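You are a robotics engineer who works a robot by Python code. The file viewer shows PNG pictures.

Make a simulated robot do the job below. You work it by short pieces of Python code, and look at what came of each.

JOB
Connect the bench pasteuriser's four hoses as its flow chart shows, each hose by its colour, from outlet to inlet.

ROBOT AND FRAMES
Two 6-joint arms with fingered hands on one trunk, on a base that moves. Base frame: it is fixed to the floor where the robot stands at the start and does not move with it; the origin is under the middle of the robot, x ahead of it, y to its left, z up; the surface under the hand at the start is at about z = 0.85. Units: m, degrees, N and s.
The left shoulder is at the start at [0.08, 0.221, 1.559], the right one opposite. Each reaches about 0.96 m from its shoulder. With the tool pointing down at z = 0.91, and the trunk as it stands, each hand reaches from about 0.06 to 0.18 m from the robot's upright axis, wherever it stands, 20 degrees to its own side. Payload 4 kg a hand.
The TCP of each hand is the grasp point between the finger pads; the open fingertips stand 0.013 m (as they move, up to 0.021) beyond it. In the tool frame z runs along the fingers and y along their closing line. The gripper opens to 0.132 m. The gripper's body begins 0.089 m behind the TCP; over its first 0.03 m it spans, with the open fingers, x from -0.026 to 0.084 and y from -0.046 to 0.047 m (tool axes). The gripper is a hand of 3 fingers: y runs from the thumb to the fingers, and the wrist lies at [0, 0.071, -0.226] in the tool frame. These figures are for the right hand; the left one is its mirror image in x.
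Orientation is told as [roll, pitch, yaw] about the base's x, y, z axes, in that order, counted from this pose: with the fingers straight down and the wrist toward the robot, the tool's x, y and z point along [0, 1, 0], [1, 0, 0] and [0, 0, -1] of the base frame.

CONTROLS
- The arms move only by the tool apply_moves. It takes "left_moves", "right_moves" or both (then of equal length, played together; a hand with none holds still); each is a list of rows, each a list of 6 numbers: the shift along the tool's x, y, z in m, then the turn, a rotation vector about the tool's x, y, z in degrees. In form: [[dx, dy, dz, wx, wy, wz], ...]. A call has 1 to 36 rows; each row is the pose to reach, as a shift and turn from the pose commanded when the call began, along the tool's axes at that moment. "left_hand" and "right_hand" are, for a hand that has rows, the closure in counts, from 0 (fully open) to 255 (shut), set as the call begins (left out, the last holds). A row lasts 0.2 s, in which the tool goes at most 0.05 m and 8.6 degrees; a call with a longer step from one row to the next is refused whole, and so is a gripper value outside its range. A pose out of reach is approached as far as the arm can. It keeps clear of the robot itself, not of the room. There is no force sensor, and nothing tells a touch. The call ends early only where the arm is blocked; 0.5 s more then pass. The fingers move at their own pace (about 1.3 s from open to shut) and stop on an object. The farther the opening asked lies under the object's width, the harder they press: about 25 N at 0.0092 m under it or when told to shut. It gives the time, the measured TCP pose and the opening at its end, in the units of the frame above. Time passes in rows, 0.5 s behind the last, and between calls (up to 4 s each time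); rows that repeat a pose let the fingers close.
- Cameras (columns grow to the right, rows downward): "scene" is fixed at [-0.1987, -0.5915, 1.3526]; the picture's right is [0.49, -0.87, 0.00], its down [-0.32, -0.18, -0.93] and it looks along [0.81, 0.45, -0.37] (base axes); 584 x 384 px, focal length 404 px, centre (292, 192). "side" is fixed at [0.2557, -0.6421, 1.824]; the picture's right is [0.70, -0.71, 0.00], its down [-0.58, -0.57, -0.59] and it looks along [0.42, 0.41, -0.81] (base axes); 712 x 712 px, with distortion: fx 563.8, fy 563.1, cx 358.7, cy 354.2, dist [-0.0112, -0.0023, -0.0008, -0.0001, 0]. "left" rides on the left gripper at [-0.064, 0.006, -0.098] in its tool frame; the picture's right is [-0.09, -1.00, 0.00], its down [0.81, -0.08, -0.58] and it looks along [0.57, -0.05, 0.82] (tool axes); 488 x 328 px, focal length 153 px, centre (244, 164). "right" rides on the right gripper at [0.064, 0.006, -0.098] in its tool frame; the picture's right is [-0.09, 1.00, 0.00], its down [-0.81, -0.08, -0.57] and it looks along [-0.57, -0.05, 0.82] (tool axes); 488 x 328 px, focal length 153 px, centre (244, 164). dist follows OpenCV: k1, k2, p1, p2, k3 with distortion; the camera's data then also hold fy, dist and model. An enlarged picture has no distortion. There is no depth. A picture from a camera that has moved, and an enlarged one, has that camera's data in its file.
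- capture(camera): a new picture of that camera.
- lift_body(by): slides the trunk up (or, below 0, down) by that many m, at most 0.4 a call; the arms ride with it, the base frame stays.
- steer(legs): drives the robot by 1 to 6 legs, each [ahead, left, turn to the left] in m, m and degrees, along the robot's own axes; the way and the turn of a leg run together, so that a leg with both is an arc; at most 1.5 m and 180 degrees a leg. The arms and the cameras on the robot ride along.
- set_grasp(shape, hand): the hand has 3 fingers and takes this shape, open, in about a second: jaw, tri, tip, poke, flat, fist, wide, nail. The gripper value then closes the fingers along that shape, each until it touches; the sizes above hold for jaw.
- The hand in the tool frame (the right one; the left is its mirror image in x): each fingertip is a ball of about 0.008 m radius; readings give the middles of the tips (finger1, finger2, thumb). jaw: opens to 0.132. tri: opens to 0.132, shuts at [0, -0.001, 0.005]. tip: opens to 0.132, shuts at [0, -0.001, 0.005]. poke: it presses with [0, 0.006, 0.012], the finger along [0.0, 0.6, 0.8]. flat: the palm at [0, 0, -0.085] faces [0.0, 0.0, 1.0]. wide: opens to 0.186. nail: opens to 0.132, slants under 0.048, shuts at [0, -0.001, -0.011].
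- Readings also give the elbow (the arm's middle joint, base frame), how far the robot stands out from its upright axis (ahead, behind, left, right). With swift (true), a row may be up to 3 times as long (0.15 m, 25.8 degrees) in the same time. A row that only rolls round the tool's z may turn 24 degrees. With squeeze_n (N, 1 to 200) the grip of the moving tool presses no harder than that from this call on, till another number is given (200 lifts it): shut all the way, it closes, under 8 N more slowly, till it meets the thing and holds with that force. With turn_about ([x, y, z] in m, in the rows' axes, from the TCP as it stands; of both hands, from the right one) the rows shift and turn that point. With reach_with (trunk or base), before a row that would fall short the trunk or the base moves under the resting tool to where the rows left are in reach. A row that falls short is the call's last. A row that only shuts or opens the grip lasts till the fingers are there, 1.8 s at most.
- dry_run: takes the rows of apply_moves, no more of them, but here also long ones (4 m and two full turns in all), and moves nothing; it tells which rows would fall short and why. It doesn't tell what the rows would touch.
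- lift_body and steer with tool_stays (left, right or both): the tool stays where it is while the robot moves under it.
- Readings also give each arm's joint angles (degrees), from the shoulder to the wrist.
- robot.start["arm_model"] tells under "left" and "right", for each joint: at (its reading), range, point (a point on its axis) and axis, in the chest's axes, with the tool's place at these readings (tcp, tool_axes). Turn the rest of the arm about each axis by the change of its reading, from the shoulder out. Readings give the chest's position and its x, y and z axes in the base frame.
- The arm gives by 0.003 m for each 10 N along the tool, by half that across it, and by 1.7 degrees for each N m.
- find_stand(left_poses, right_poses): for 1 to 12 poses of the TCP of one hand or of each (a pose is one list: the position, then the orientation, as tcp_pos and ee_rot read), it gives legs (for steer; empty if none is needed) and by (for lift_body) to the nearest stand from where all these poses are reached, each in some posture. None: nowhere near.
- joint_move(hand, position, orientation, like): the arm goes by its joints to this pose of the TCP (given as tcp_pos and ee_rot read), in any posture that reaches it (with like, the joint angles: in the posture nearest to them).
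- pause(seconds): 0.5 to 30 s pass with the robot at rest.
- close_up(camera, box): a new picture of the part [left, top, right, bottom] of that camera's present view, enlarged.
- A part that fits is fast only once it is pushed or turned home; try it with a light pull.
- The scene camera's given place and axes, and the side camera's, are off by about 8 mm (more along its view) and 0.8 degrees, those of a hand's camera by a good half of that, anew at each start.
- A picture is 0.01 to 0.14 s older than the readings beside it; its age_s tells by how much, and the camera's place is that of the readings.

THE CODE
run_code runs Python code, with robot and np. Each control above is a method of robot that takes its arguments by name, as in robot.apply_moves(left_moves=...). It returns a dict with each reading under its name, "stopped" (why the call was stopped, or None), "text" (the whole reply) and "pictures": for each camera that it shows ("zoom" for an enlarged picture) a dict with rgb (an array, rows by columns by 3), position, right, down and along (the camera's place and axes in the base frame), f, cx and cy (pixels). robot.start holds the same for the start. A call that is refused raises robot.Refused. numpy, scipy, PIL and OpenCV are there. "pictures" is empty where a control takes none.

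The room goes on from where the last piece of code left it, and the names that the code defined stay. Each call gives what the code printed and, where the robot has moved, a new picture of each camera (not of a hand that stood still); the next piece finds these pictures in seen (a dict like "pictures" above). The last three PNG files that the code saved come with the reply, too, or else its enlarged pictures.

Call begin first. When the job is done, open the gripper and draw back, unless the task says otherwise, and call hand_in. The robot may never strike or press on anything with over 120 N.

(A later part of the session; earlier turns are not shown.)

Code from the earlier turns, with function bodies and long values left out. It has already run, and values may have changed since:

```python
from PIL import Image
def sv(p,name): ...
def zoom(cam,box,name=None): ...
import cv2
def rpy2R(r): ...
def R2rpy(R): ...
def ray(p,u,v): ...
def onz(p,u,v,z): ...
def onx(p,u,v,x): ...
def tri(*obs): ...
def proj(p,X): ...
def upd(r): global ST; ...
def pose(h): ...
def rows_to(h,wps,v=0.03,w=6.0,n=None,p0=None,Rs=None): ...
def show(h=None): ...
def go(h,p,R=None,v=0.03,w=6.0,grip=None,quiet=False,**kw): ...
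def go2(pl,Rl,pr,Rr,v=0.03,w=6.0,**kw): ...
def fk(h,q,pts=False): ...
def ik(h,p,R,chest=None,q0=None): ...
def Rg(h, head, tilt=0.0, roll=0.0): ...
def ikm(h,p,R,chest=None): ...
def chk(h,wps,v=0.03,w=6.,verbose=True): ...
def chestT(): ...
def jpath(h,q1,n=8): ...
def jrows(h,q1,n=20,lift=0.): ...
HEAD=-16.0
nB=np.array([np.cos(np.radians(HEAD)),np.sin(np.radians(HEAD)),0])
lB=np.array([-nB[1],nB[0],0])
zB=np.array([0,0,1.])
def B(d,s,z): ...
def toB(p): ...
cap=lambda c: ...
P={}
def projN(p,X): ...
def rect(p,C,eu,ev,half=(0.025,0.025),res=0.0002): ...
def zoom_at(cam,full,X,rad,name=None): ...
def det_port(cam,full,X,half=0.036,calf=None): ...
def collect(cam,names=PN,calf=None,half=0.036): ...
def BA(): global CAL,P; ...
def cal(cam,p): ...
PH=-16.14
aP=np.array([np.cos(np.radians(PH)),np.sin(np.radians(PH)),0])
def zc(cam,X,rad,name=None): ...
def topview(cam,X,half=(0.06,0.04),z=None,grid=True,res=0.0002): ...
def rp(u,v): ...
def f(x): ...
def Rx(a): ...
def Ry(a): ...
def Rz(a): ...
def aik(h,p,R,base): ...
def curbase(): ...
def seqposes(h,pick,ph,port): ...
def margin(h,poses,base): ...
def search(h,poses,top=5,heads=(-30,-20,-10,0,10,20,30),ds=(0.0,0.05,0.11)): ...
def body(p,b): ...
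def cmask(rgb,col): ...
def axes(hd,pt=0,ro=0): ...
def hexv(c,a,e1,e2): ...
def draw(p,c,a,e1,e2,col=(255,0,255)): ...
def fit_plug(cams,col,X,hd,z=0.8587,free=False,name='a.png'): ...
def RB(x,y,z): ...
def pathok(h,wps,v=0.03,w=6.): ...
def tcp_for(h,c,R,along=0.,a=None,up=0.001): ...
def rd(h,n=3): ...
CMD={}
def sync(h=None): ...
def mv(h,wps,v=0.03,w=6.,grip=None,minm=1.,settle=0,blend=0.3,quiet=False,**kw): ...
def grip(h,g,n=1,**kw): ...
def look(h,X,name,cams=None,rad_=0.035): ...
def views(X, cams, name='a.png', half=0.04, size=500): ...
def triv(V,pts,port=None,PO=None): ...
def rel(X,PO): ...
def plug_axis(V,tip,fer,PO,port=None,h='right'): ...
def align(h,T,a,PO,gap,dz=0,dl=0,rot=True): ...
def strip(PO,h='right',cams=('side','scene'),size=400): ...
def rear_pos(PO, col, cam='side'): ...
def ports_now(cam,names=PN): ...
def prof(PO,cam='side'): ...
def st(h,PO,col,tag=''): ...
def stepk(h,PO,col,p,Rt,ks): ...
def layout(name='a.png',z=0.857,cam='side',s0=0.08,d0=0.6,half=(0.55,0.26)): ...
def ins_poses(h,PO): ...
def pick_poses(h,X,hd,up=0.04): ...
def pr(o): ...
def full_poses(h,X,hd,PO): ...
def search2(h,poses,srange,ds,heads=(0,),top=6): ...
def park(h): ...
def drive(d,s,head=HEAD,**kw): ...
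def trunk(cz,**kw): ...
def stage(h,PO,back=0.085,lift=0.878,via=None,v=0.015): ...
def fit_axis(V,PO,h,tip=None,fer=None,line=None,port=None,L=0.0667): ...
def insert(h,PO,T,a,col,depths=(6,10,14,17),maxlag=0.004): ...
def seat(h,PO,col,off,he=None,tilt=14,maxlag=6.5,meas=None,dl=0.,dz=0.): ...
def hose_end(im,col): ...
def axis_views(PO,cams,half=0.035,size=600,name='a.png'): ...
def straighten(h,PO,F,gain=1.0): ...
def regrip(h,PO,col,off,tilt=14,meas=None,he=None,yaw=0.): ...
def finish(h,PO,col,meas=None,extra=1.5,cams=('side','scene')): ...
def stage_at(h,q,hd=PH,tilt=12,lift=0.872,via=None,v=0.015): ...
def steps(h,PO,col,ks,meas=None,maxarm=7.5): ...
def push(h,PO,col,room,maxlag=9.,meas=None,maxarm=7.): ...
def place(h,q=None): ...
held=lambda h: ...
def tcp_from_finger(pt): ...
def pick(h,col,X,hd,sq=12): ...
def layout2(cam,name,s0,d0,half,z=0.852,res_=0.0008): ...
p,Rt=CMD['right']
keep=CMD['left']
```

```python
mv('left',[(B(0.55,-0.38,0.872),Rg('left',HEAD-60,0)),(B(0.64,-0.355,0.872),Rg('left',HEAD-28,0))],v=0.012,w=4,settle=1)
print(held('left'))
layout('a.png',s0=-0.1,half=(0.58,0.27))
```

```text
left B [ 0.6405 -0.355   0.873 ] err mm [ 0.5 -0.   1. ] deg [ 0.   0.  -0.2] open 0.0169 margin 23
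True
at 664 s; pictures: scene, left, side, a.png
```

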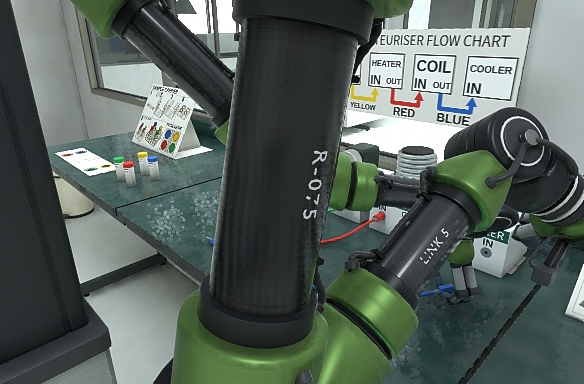

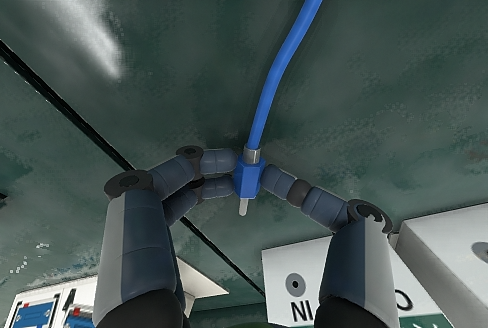

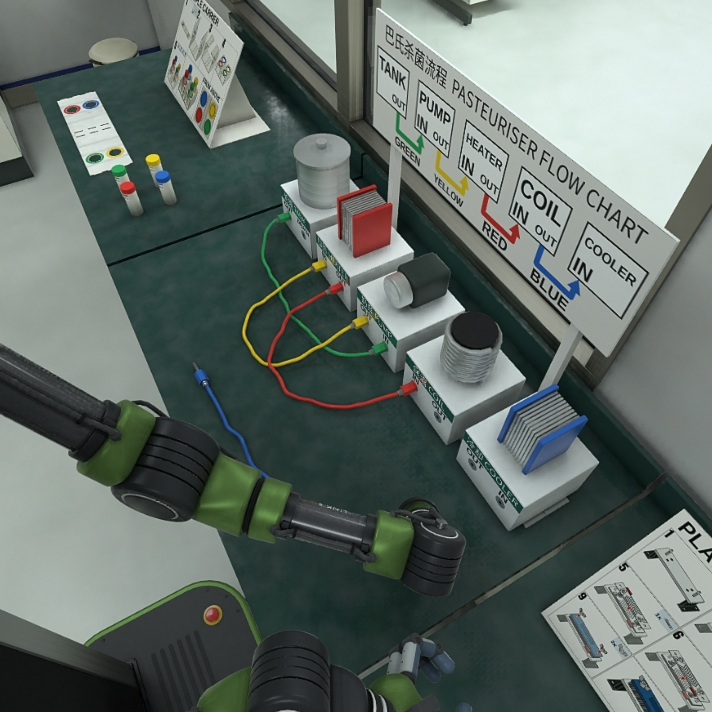

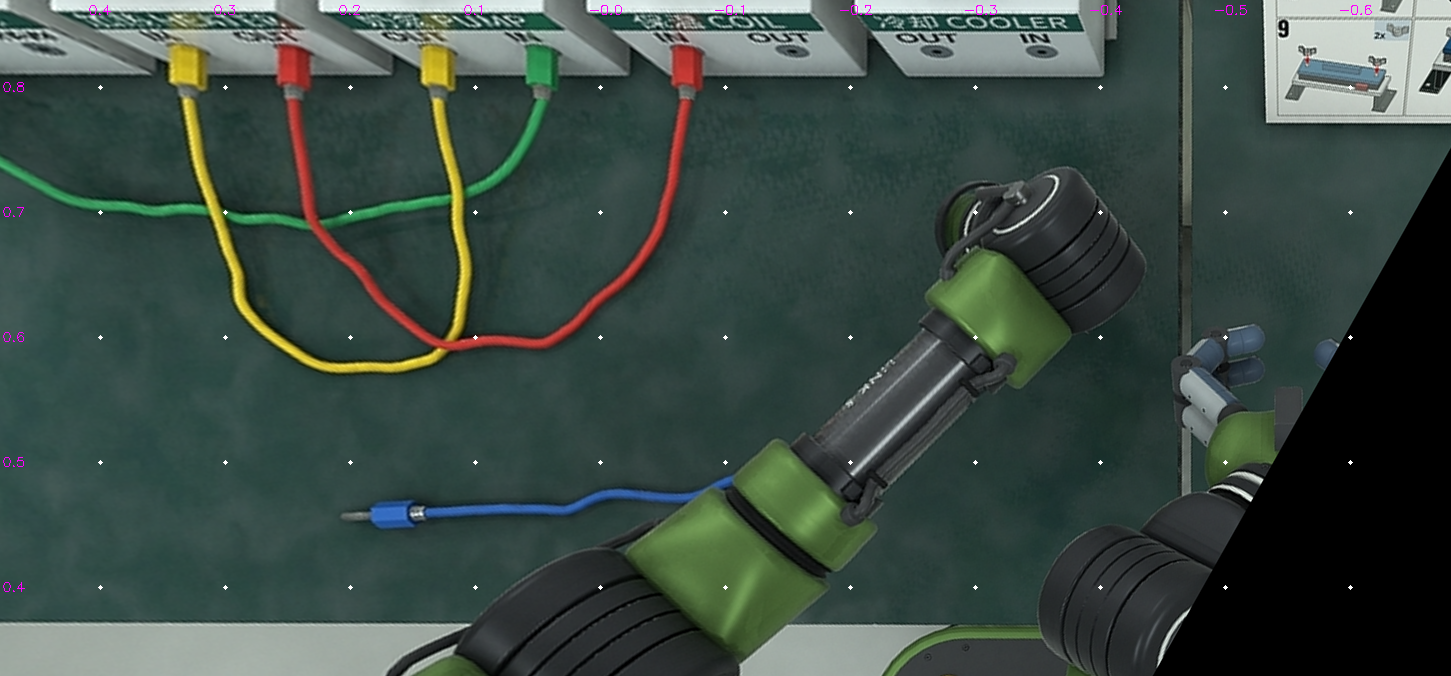

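```python
place('left')
p,Rt=CMD['left']
mv('left',[(B(0.58,-0.2,1.0),Rg('left',HEAD-25,15))],v=0.03,w=6)
park('left')
layout('a.png',s0=-0.1,half=(0.58,0.27))
```

```text
left B [ 0.641  -0.3563  0.8493] err mm [ 0.9 -1.3  0.8] deg [-0.  -0.1 -0.1] open 0.0168 margin 15
grip 180 0.0381 [[-0.0119, 0.0272, -0.0114], [0.0113, 0.0269, -0.0099], [-0.0001, -0.0281, -0.0119]]
left B [ 0.6392 -0.3543  0.9102] err mm [-0.9  0.7  1.7] deg [ 0.   0.  -0.1] open 0.0385 margin 17
left B [ 0.5804 -0.1975  0.9997] err mm [ 0.4  2.5 -0.3] deg [ 0.  -0.1  0.2] open 0.0385 margin 10
left B [0.5593 0.1054 1.0116] err mm [-0.9 -2.1  1.9] deg [-0.1  0.2 -0.1] open 0.0385 margin 14
at 672 s; pictures: scene, left, side, a.png
```

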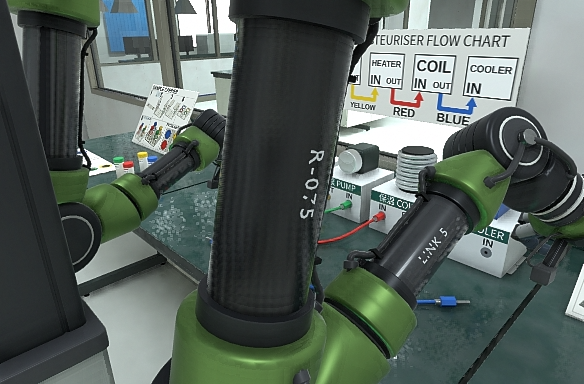

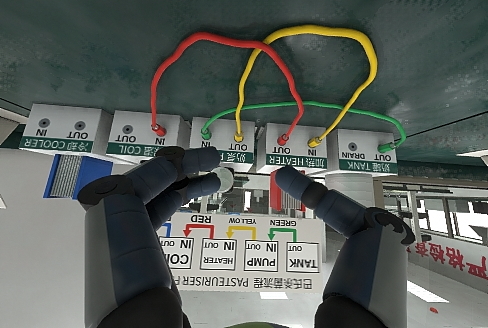

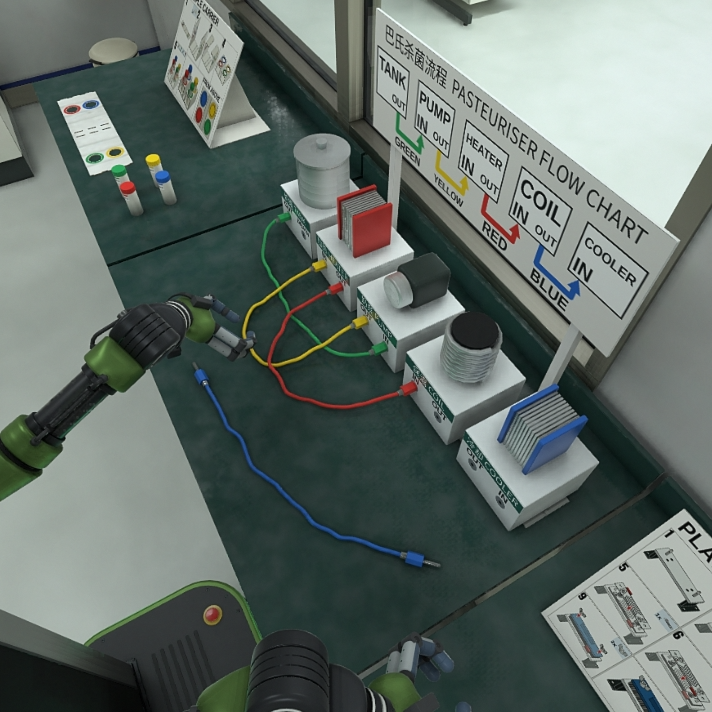

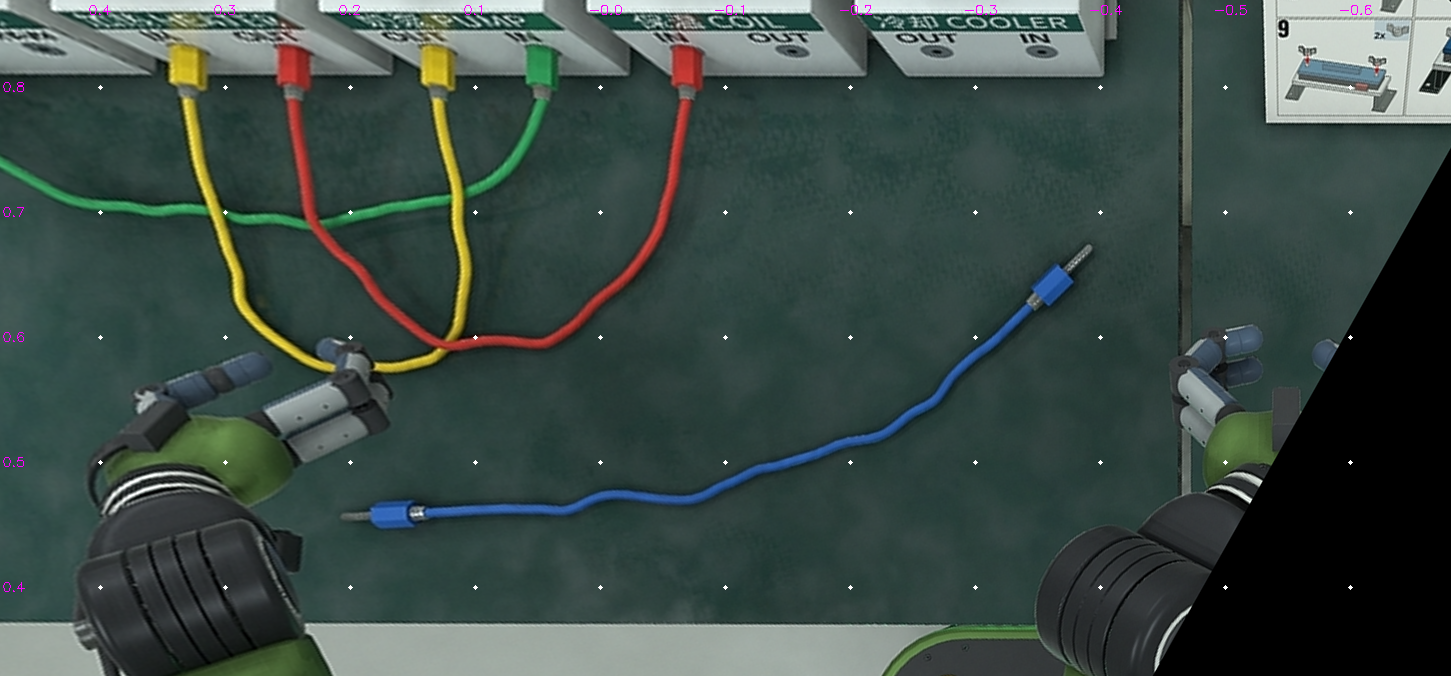

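```python
XL,hL=fit_plug(['side'],'blue',B(0.457,0.165,0.8587),HEAD+92)
PO=P['coil_out']
print('full');search2('right',full_poses('right',XL,hL,PO),np.arange(-0.1,0.31,0.05),(0.05,0.10,0.16),top=8)
print('pick');search2('right',pick_poses('right',XL,hL,0.06),np.arange(-0.1,0.31,0.05),(0.05,0.10,0.16),top=8)
print('ins');search2('right',ins_poses('right',PO),np.arange(-0.1,0.31,0.05),(0.10,0.16),top=8)
```

```text
blue B [0.4591 0.1609 0.8587] head,pitch,roll [77.2189 -0.0098 -0.0063] rms mm 0.56
full
[(30.4, 0.16, 0.15, 0.0, 1.54), (29.6, 0.16, 0.2, 0.0, 1.54), (28.9, 0.16, 0.2, 0.0, 1.5), (27.5, 0.1, 0.2, 0.0, 1.46), (26.6, 0.16, 0.1, 0.0, 1.54), (24.9, 0.16, 0.15, 0.0, 1.5), (24.1, 0.16, 0.25, 0.0, 1.54), (24.1, 0.16, 0.25, 0.0, 1.5)]
pick
[(47.6, 0.1, 0.1, 0.0, 1.54), (47.2, 0.05, 0.05, 0.0, 1.54), (47.0, 0.1, 0.1, 0.0, 1.58), (47.0, 0.1, 0.05, 0.0, 1.58), (46.7, 0.1, 0.05, 0.0, 1.54), (46.5, 0.16, 0.15, 0.0, 1.58), (46.1, 0.16, 0.1, 0.0, 1.58), (45.8, 0.1, 0.0, 0.0, 1.54)]
ins
[(36.9, 0.16, 0.25, 0.0, 1.5), (36.1, 0.16, 0.3, 0.0, 1.46), (33.5, 0.16, 0.2, 0.0, 1.5), (32.3, 0.16, 0.25, 0.0, 1.46), (31.8, 0.16, 0.3, 0.0, 1.5), (31.5, 0.16, 0.15, 0.0, 1.54), (30.9, 0.16, 0.3, 0.0, 1.42), (30.5, 0.16, 0.1, 0.0, 1.54)]
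at 672 s; pictures: a.png
```

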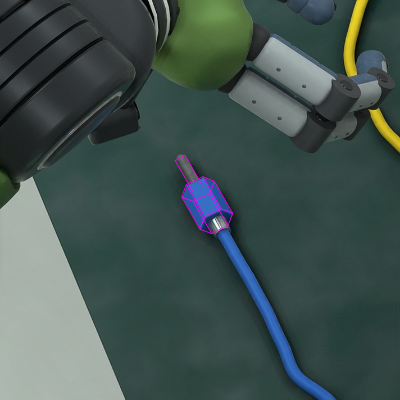

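```python
trunk(1.53)
drive(0.16,0.13)
print(toB(CMD['left'][0]),toB(CMD['right'][0]))
mv('right',[(B(0.53,0.0,1.02),Rg('right',HEAD+50,15)),(np.array([XL[0],XL[1],0.915]),Rg('right',hL,0))],v=0.035,w=7,grip=188,settle=1)
XL,hL=fit_plug(['right'],'blue',XL,hL)
```

```text
chest z 1.5304
base [0.1576 0.1301 0.    ] -15.9
[0.6175 0.4815 1.0736] [ 0.6162 -0.1731  1.1422]
right B [0.4641 0.1619 0.9134] err mm [ 5.   1.  -1.6] deg [ 0.3  0.5 -0.1] open 0.0346 margin 7
blue B [0.4587 0.1619 0.8587] head,pitch,roll [76.5771 -0.0066  0.1141] rms mm 0.15
at 682 s; pictures: scene, right, left, side, a.png
```

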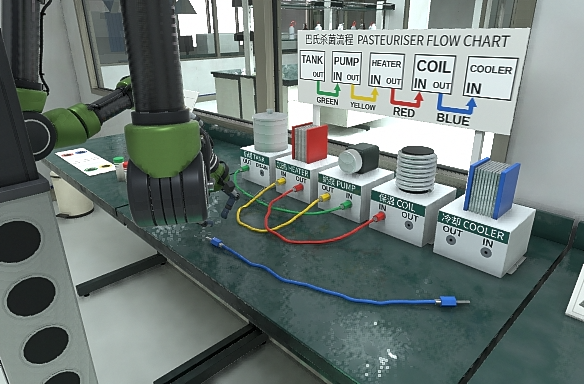

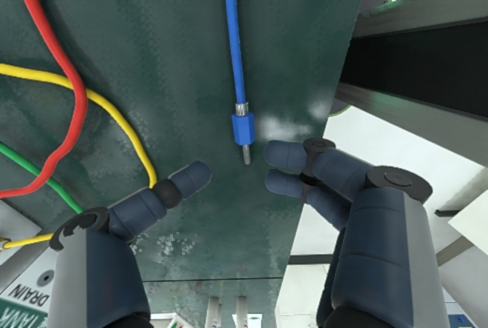

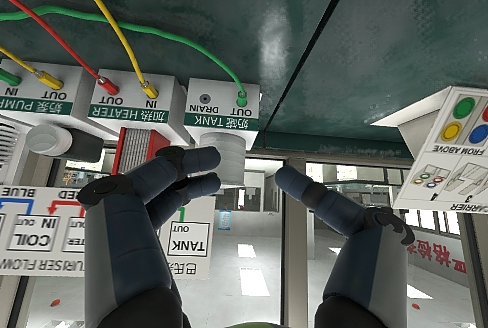

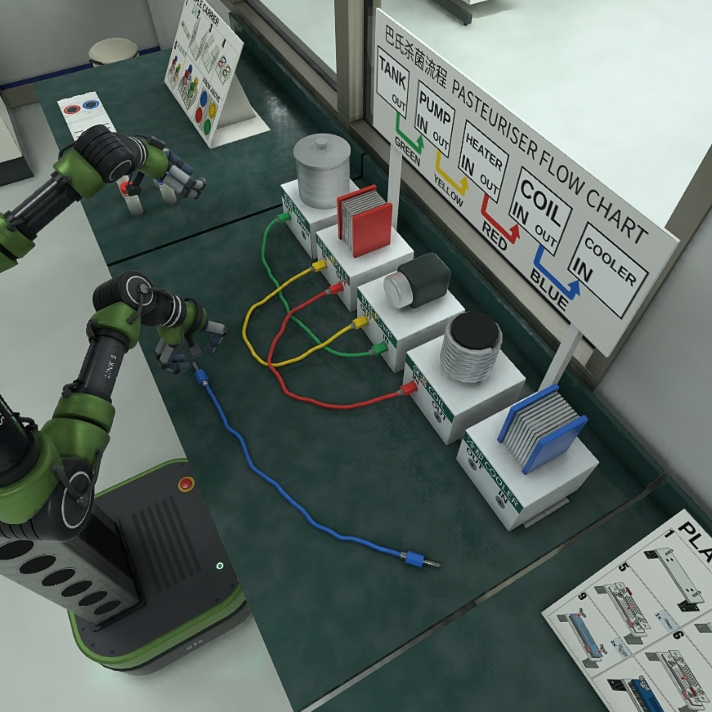

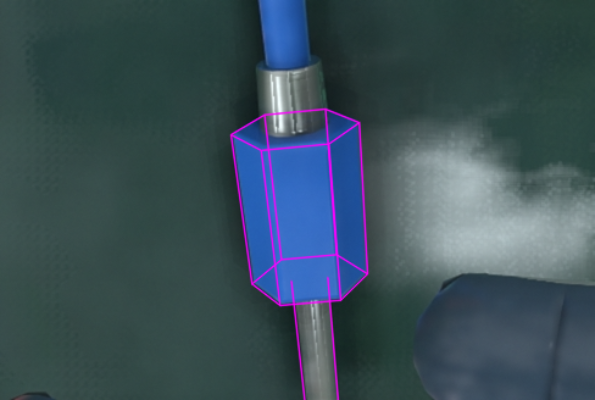

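```python
t,R,hd=pick('right','blue',XL,hL)
print(held('right'))
```

```text
right B [0.462  0.1635 0.881 ] err mm [3.3 1.6 1. ] deg [-0.3  0.1  0. ] open 0.0346 margin 43
blue B [0.4579 0.1605 0.8587] head,pitch,roll [76.6366 -0.007   0.1785] rms mm 0.24
right B [0.4575 0.1594 0.8521] err mm [1.9 0.  0.1] deg [ 0.  -0.3 -0. ] open 0.0346 margin 47
blue B [0.4589 0.1611 0.8587] head,pitch,roll [76.905  -0.0143  0.2183] rms mm 0.34
off in tool [-1.7 -1.5  0. ]
blue B [0.458  0.1599 0.8587] head,pitch,roll [76.7595 -0.016   0.1575] rms mm 0.39
off in tool [ 0.6  0.3 -0. ]
right B [0.4587 0.1599 0.8486] err mm [ 1.6 -1.2  2.1] deg [ 0.1 -0.5 -0. ] open 0.035 margin 49
grip 255 0.0185 [[0.0118, 0.0143, -0.0108], [-0.012, 0.0149, -0.0115], [-0.0002, -0.019, -0.0122]]
right B [0.46   0.1596 0.8596] err mm [ 3.  -1.5  1.1] deg [ 0.1 -0.4 -0. ] open 0.0186 margin 49
grip 255 0.0168 [[0.0118, 0.0143, -0.0108], [-0.012, 0.0149, -0.0115], [0.0, -0.0183, -0.0134]]
0.0168 [[0.0118, 0.0143, -0.0108], [-0.0117, 0.0143, -0.0118], [0.0, -0.0183, -0.0134]]
True
at 691 s; pictures: scene, right, side, b.png, a.png
```

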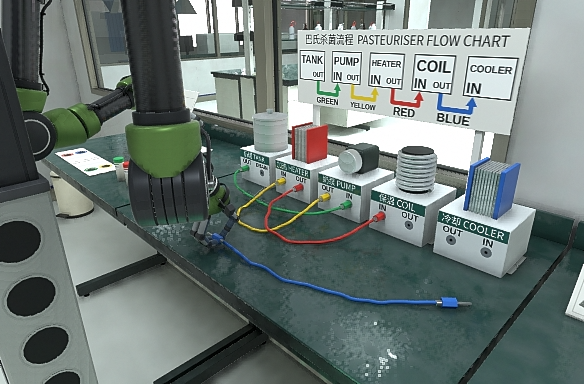

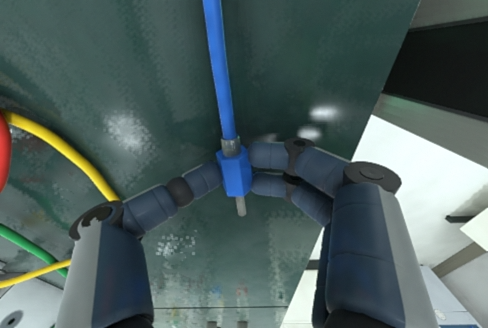

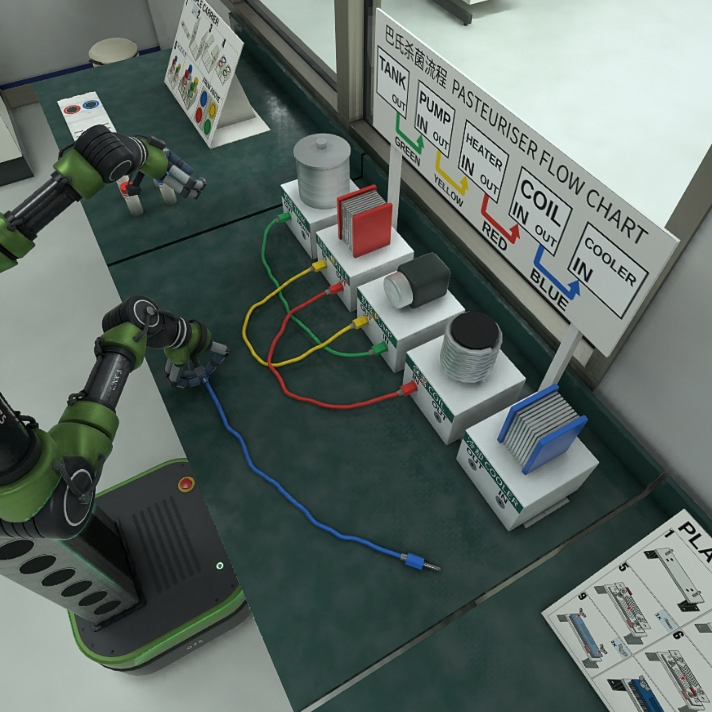

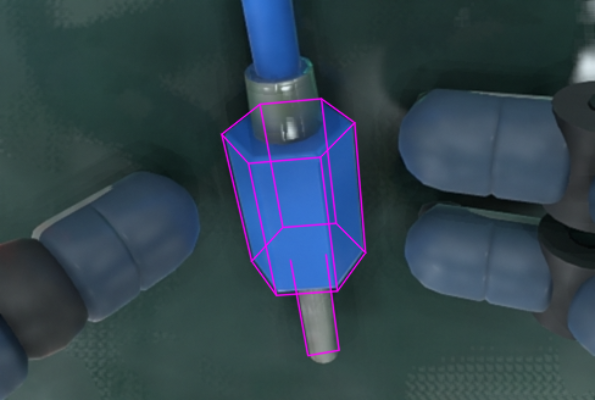

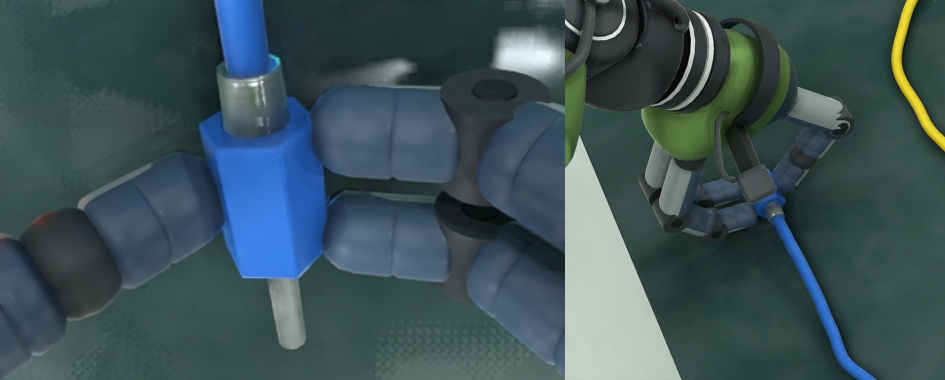

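```python
mv('right',[(t+zB*0.03,R),(B(0.54,0.10,0.895),Rg('right',HEAD+65,0)),(B(0.60,-0.02,0.897),Rg('right',HEAD+42,0))],v=0.013,w=4,settle=1)
print(held('right'))
layout('a.png',s0=-0.1,half=(0.58,0.27))
```

```text
right B [ 0.5995 -0.0211  0.8967] err mm [-0.5 -1.1 -0.3] deg [0.2 0.2 0. ] open 0.0161 margin 38
True
at 696 s; pictures: scene, right, side, a.png
```

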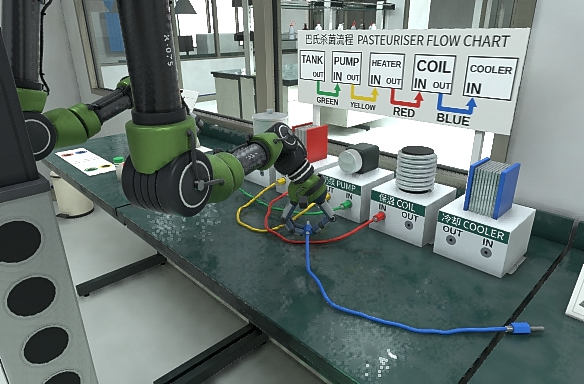

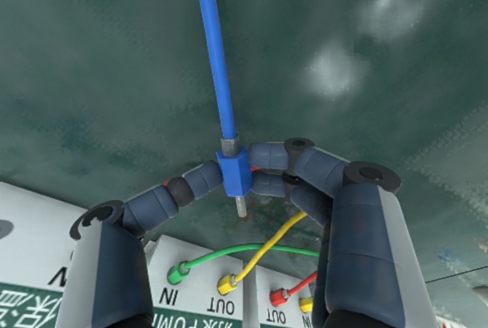

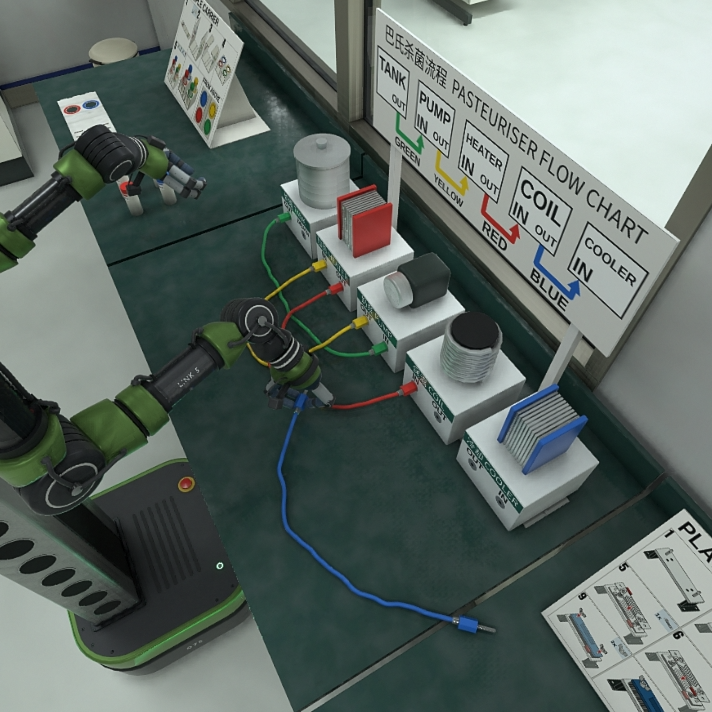

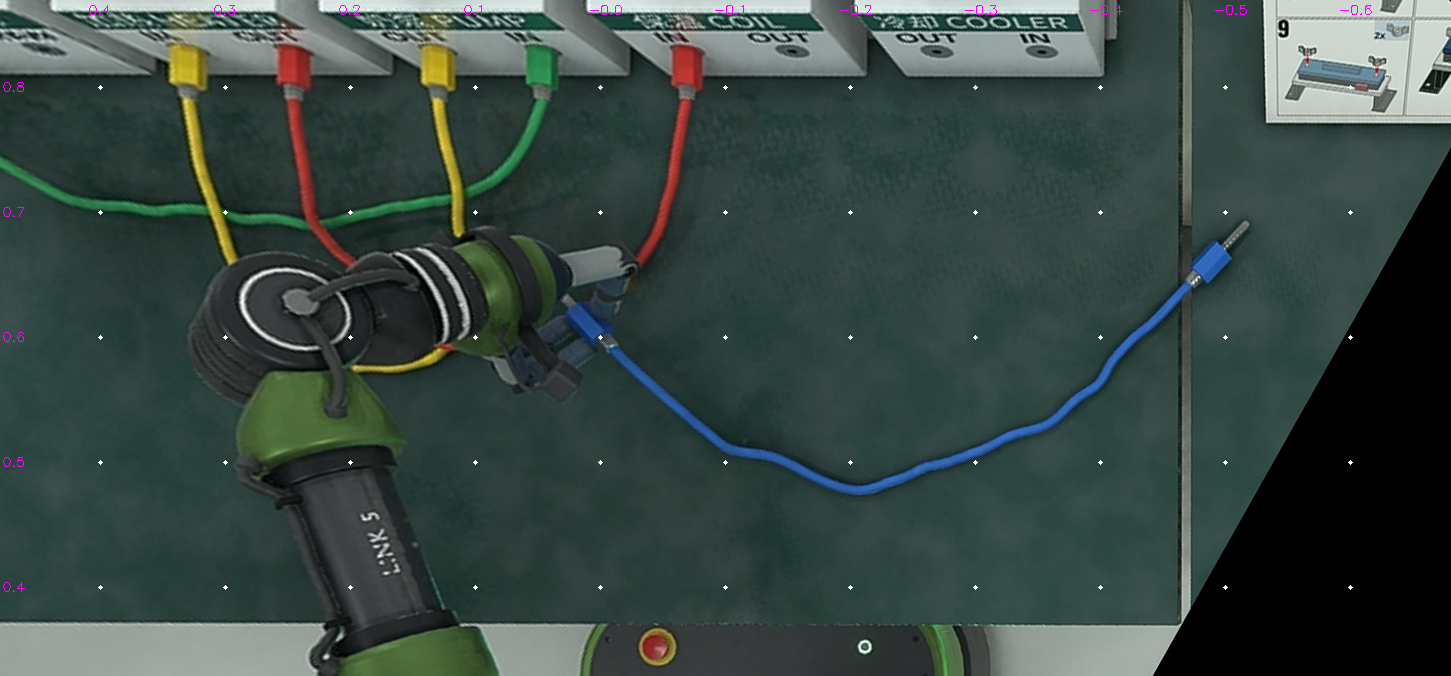

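```python
mv('right',[(B(0.67,-0.08,0.905),Rg('right',HEAD+18,0)),(B(0.71,-0.13,0.90),Rg('right',HEAD+5,0))],v=0.012,w=4,settle=1)
print(held('right'))
layout('a.png',s0=-0.1,half=(0.58,0.27))
```

```text
right B [ 0.7119 -0.1305  0.9012] err mm [ 1.9 -0.5  1.2] deg [ 0.  -0.2 -0.1] open 0.016 margin 28
True
at 700 s; pictures: scene, right, side, a.png
```

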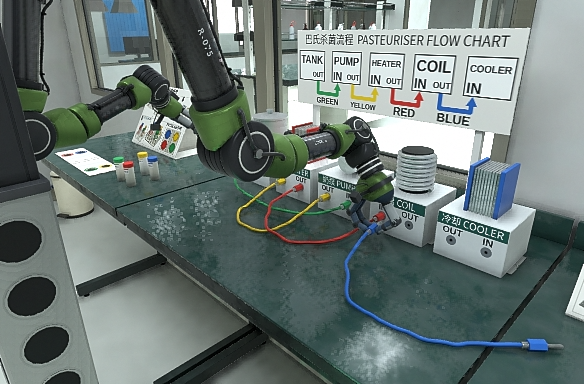

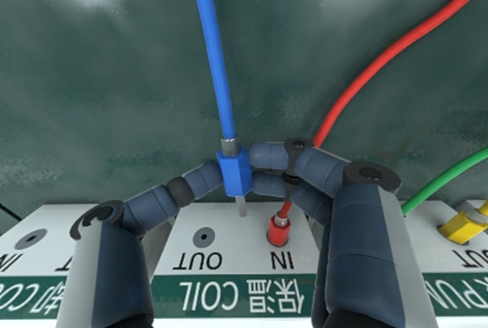

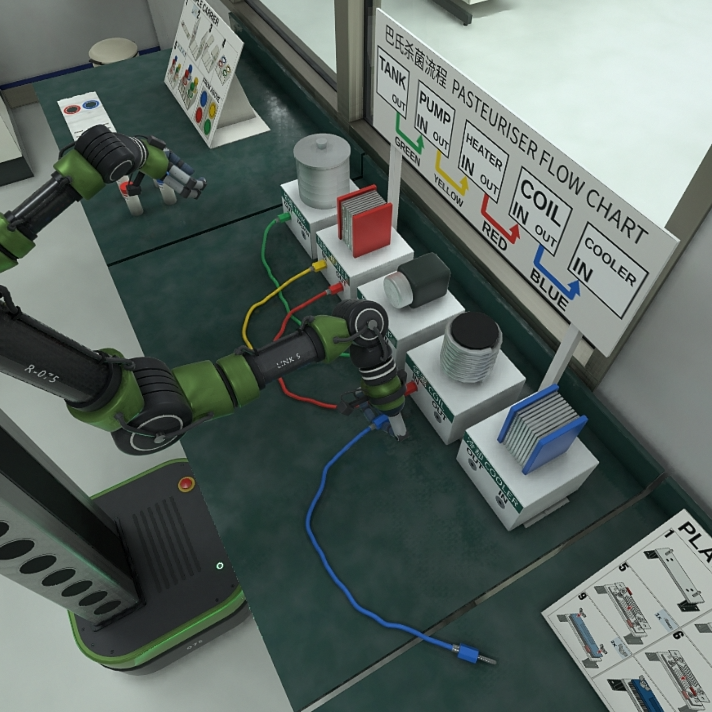

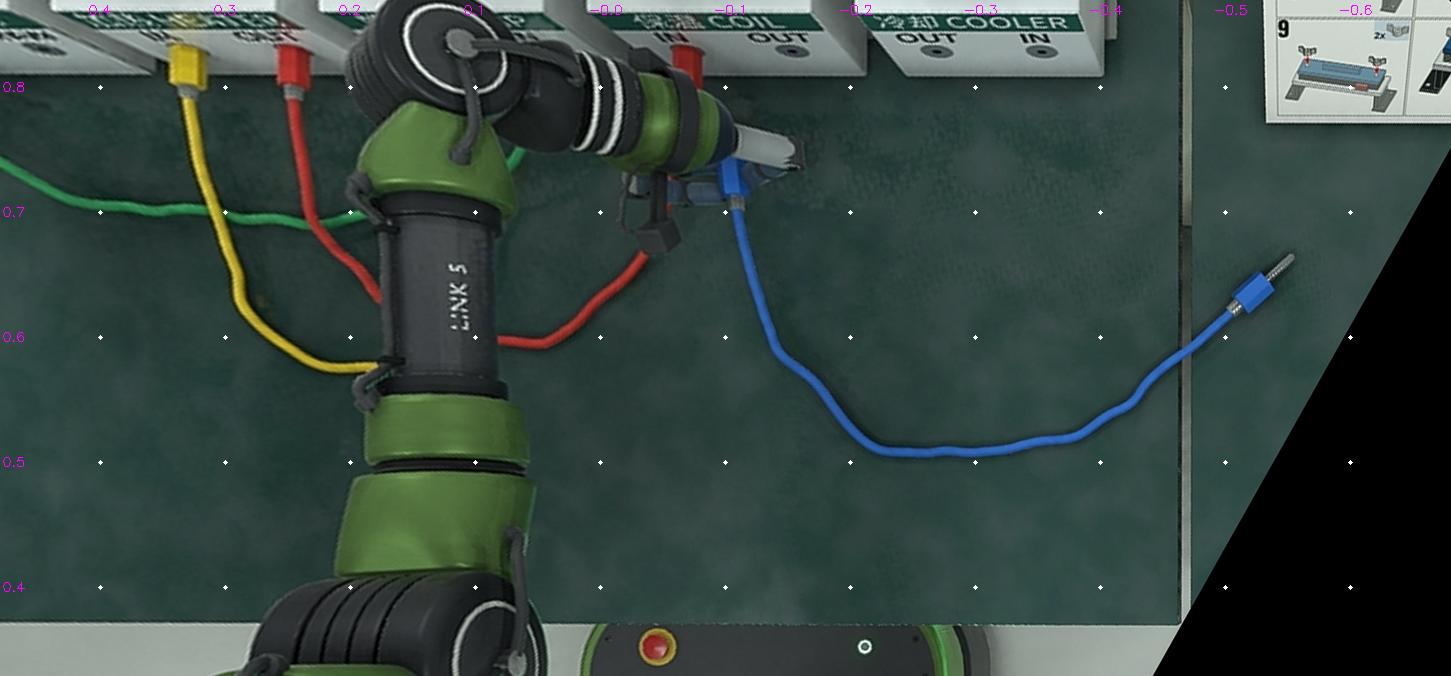

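```python
R0_=Rg('right',PH,0)
mv('right',[(B(0.735,-0.162,0.897),R0_),(PO-aP*0.064-zB*0.012,R0_)],v=0.01,w=4,settle=1)
print(held('right'))
V=views(PO-aP*0.045,['right','side','scene'],half=0.055,size=600)
```

```text
right B [ 0.746  -0.1713  0.887 ] err mm [-1.3  0.9 -1.3] deg [ 0.1  0.2 -0.1] open 0.016 margin 28
True
at 702 s; pictures: scene, right, side, a.png
```

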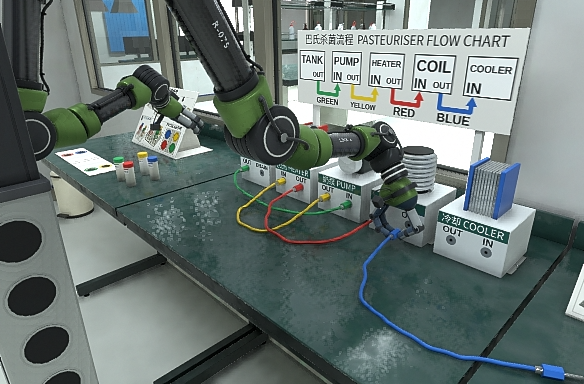

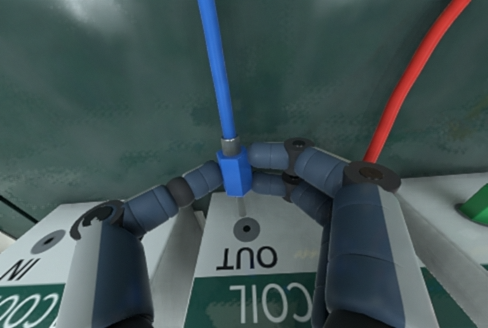

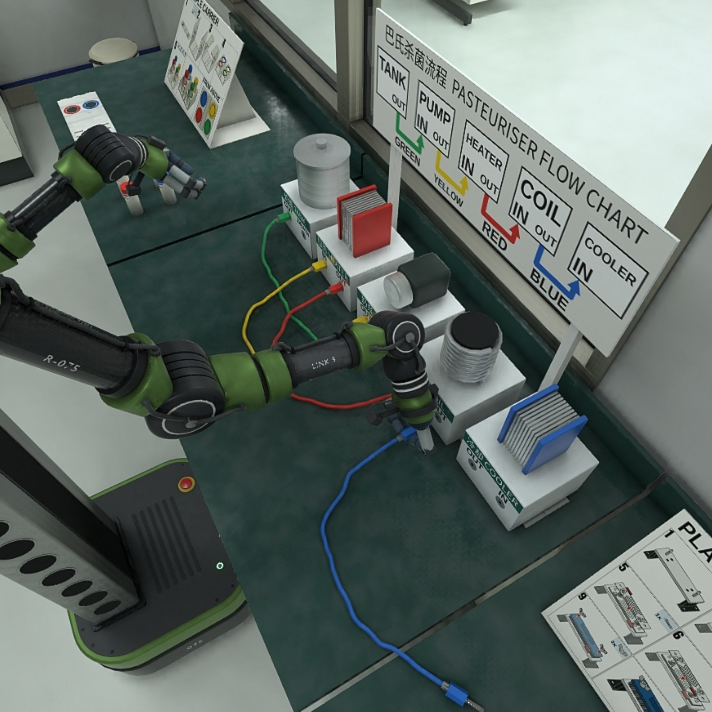

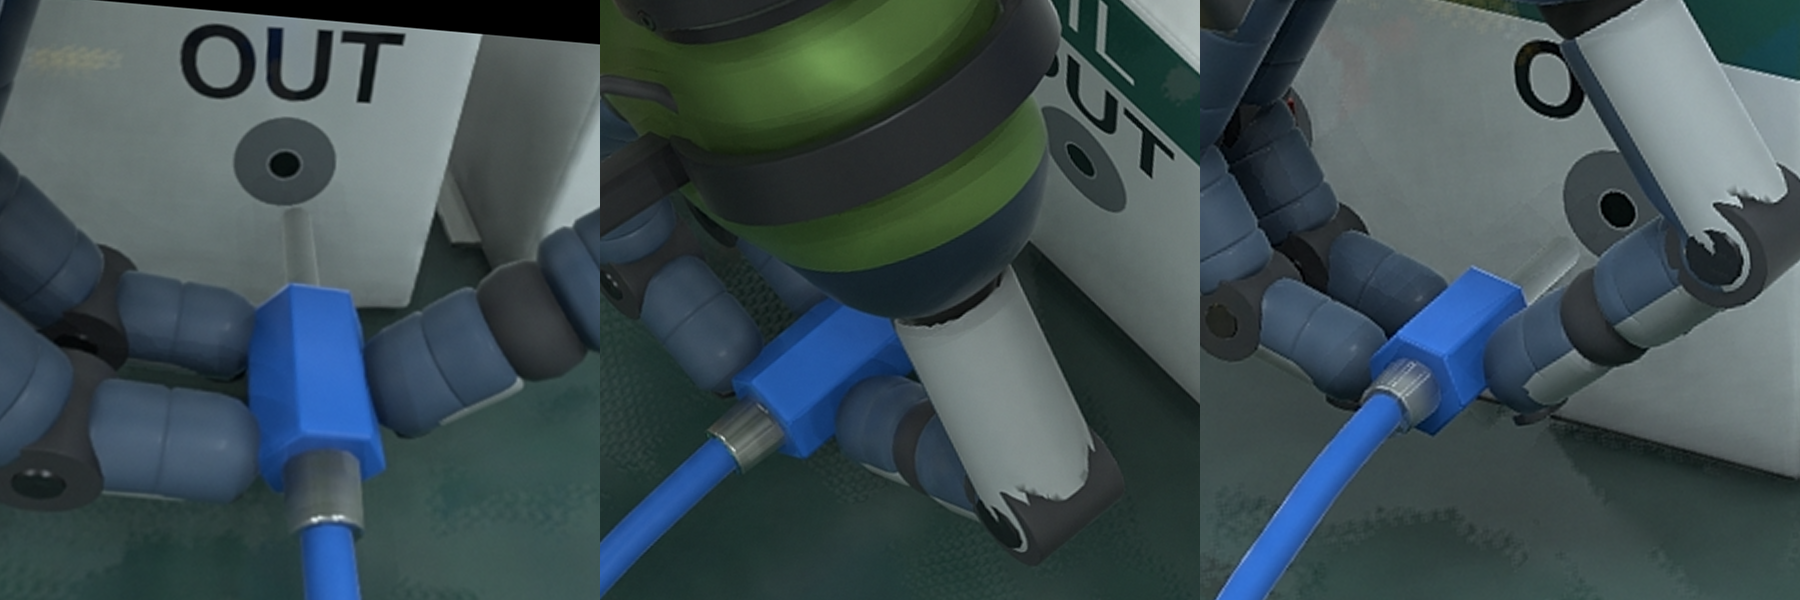

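```python
T,a=fit_axis(V,PO,'right',tip=[(297,214),None,(369,250)],fer=[(326,528),(126,452),(186,410)],port=[(284,164),(480,159),(417,210)])
pt,Rt=align('right',T,a,PO,0.005); mv('right',[(pt-aP*0.005,Rt),(pt,Rt)],v=0.005,w=3,settle=1,blend=0)
V=views(PO-aP*0.035,['right','side','scene'],half=0.045,size=650)
```

```text
tip [-21.2  -1.5   1. ] yaw,pitch [-0.1  3.2] dL -0.0 res 0.55 tool [-0.0441 -0.0023 -0.0145] [-0.9982 -0.0013 -0.0593]
right B [ 0.762  -0.1705  0.8887] err mm [-0.5  0.1 -0.6] deg [-0.  -0.2 -0.2] open 0.0156 margin 31
at 703 s; pictures: scene, right, side, a.png
```

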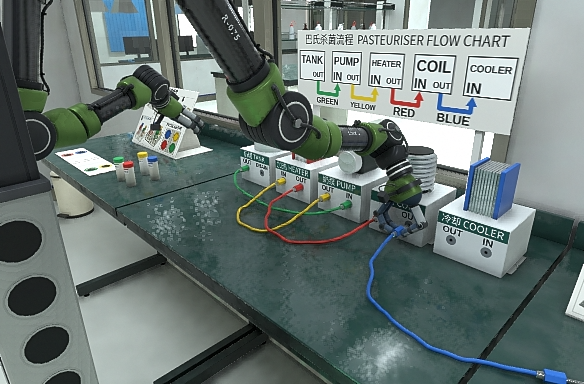

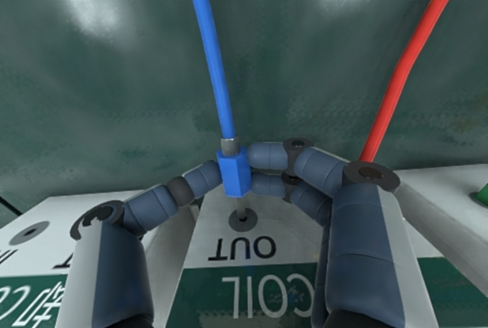

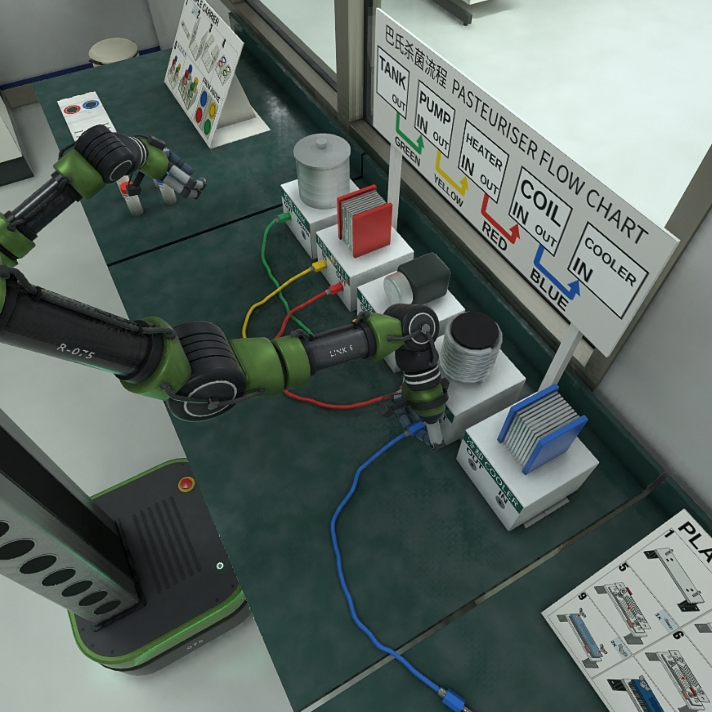

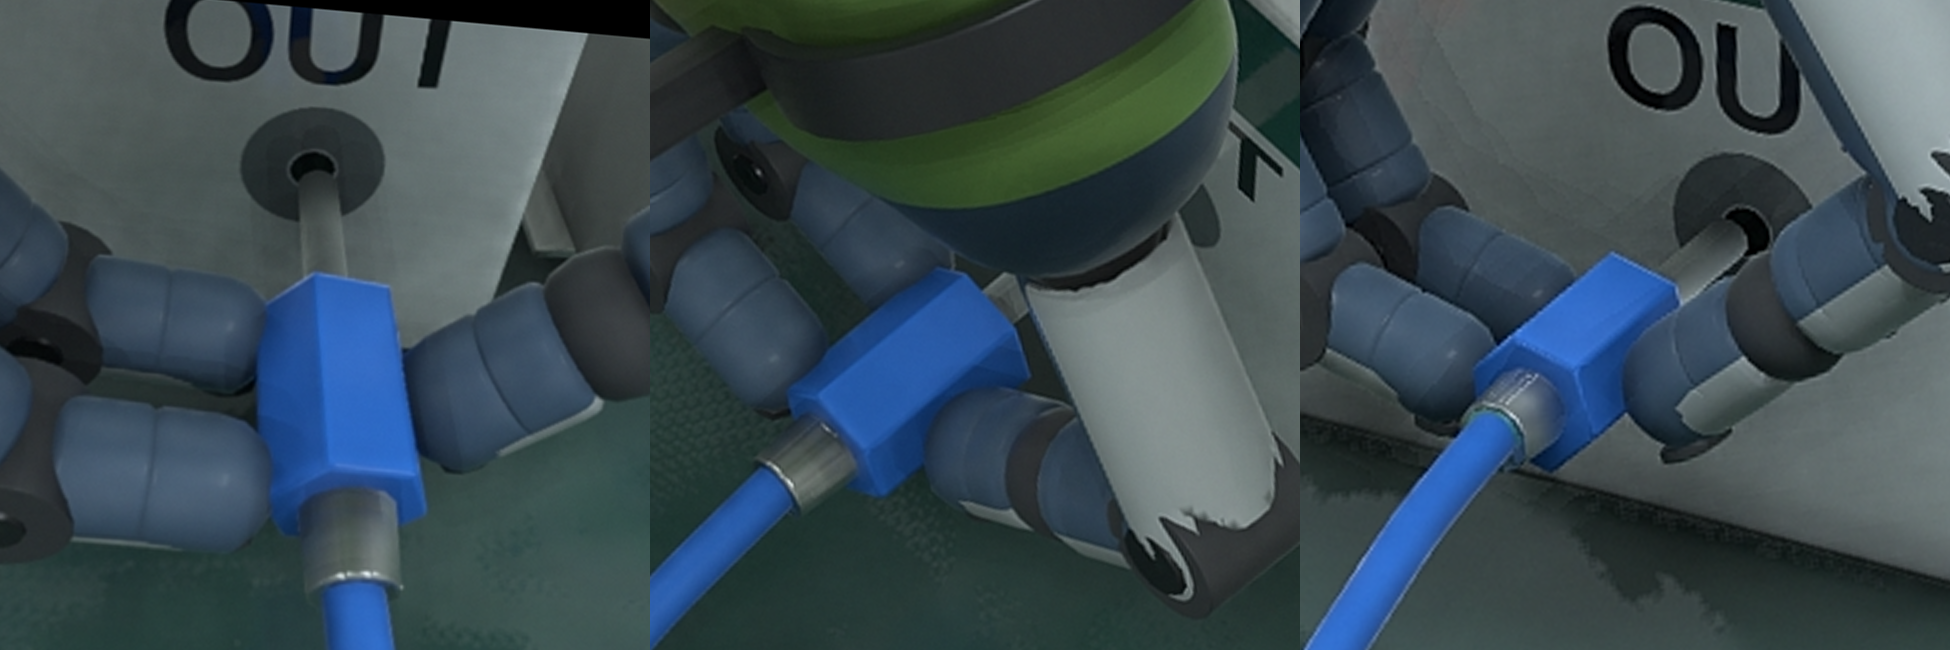

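```python
T,a=fit_axis(V,PO,'right',tip=[(320,182),None,(429,238)],fer=[(353,589),(127,487),(193,437)],line=[[(324,270)],None,None],port=[(312,165),None,(447,231)])
print(hose_end(prof(PO),'blue'))
insert('right',PO,T,a,'blue',depths=(6,10,13,16))
```

```text
tip [-5.8 -0.5  1.3] yaw,pitch [-0.1  1.6] dL -0.2 res 0.36 tool [-0.0428 -0.0022 -0.0152] [-0.9966 -0.001  -0.0828]
(np.float64(-71.1), np.float64(0.1))
depth 6 lag [ 0.1 -0.2  2.6] hose end (np.float64(-59.2), np.float64(0.3))
depth 10 lag [0.6 1.8 0.8] hose end (np.float64(-55.4), np.float64(0.3))
depth 13 lag [1.4 0.8 0.5] hose end (np.float64(-52.8), np.float64(0.1))
depth 16 lag [0.8 2.5 0.5] hose end (np.float64(-49.4), np.float64(1.1))
at 709 s; pictures: scene, right, side, a.png
```

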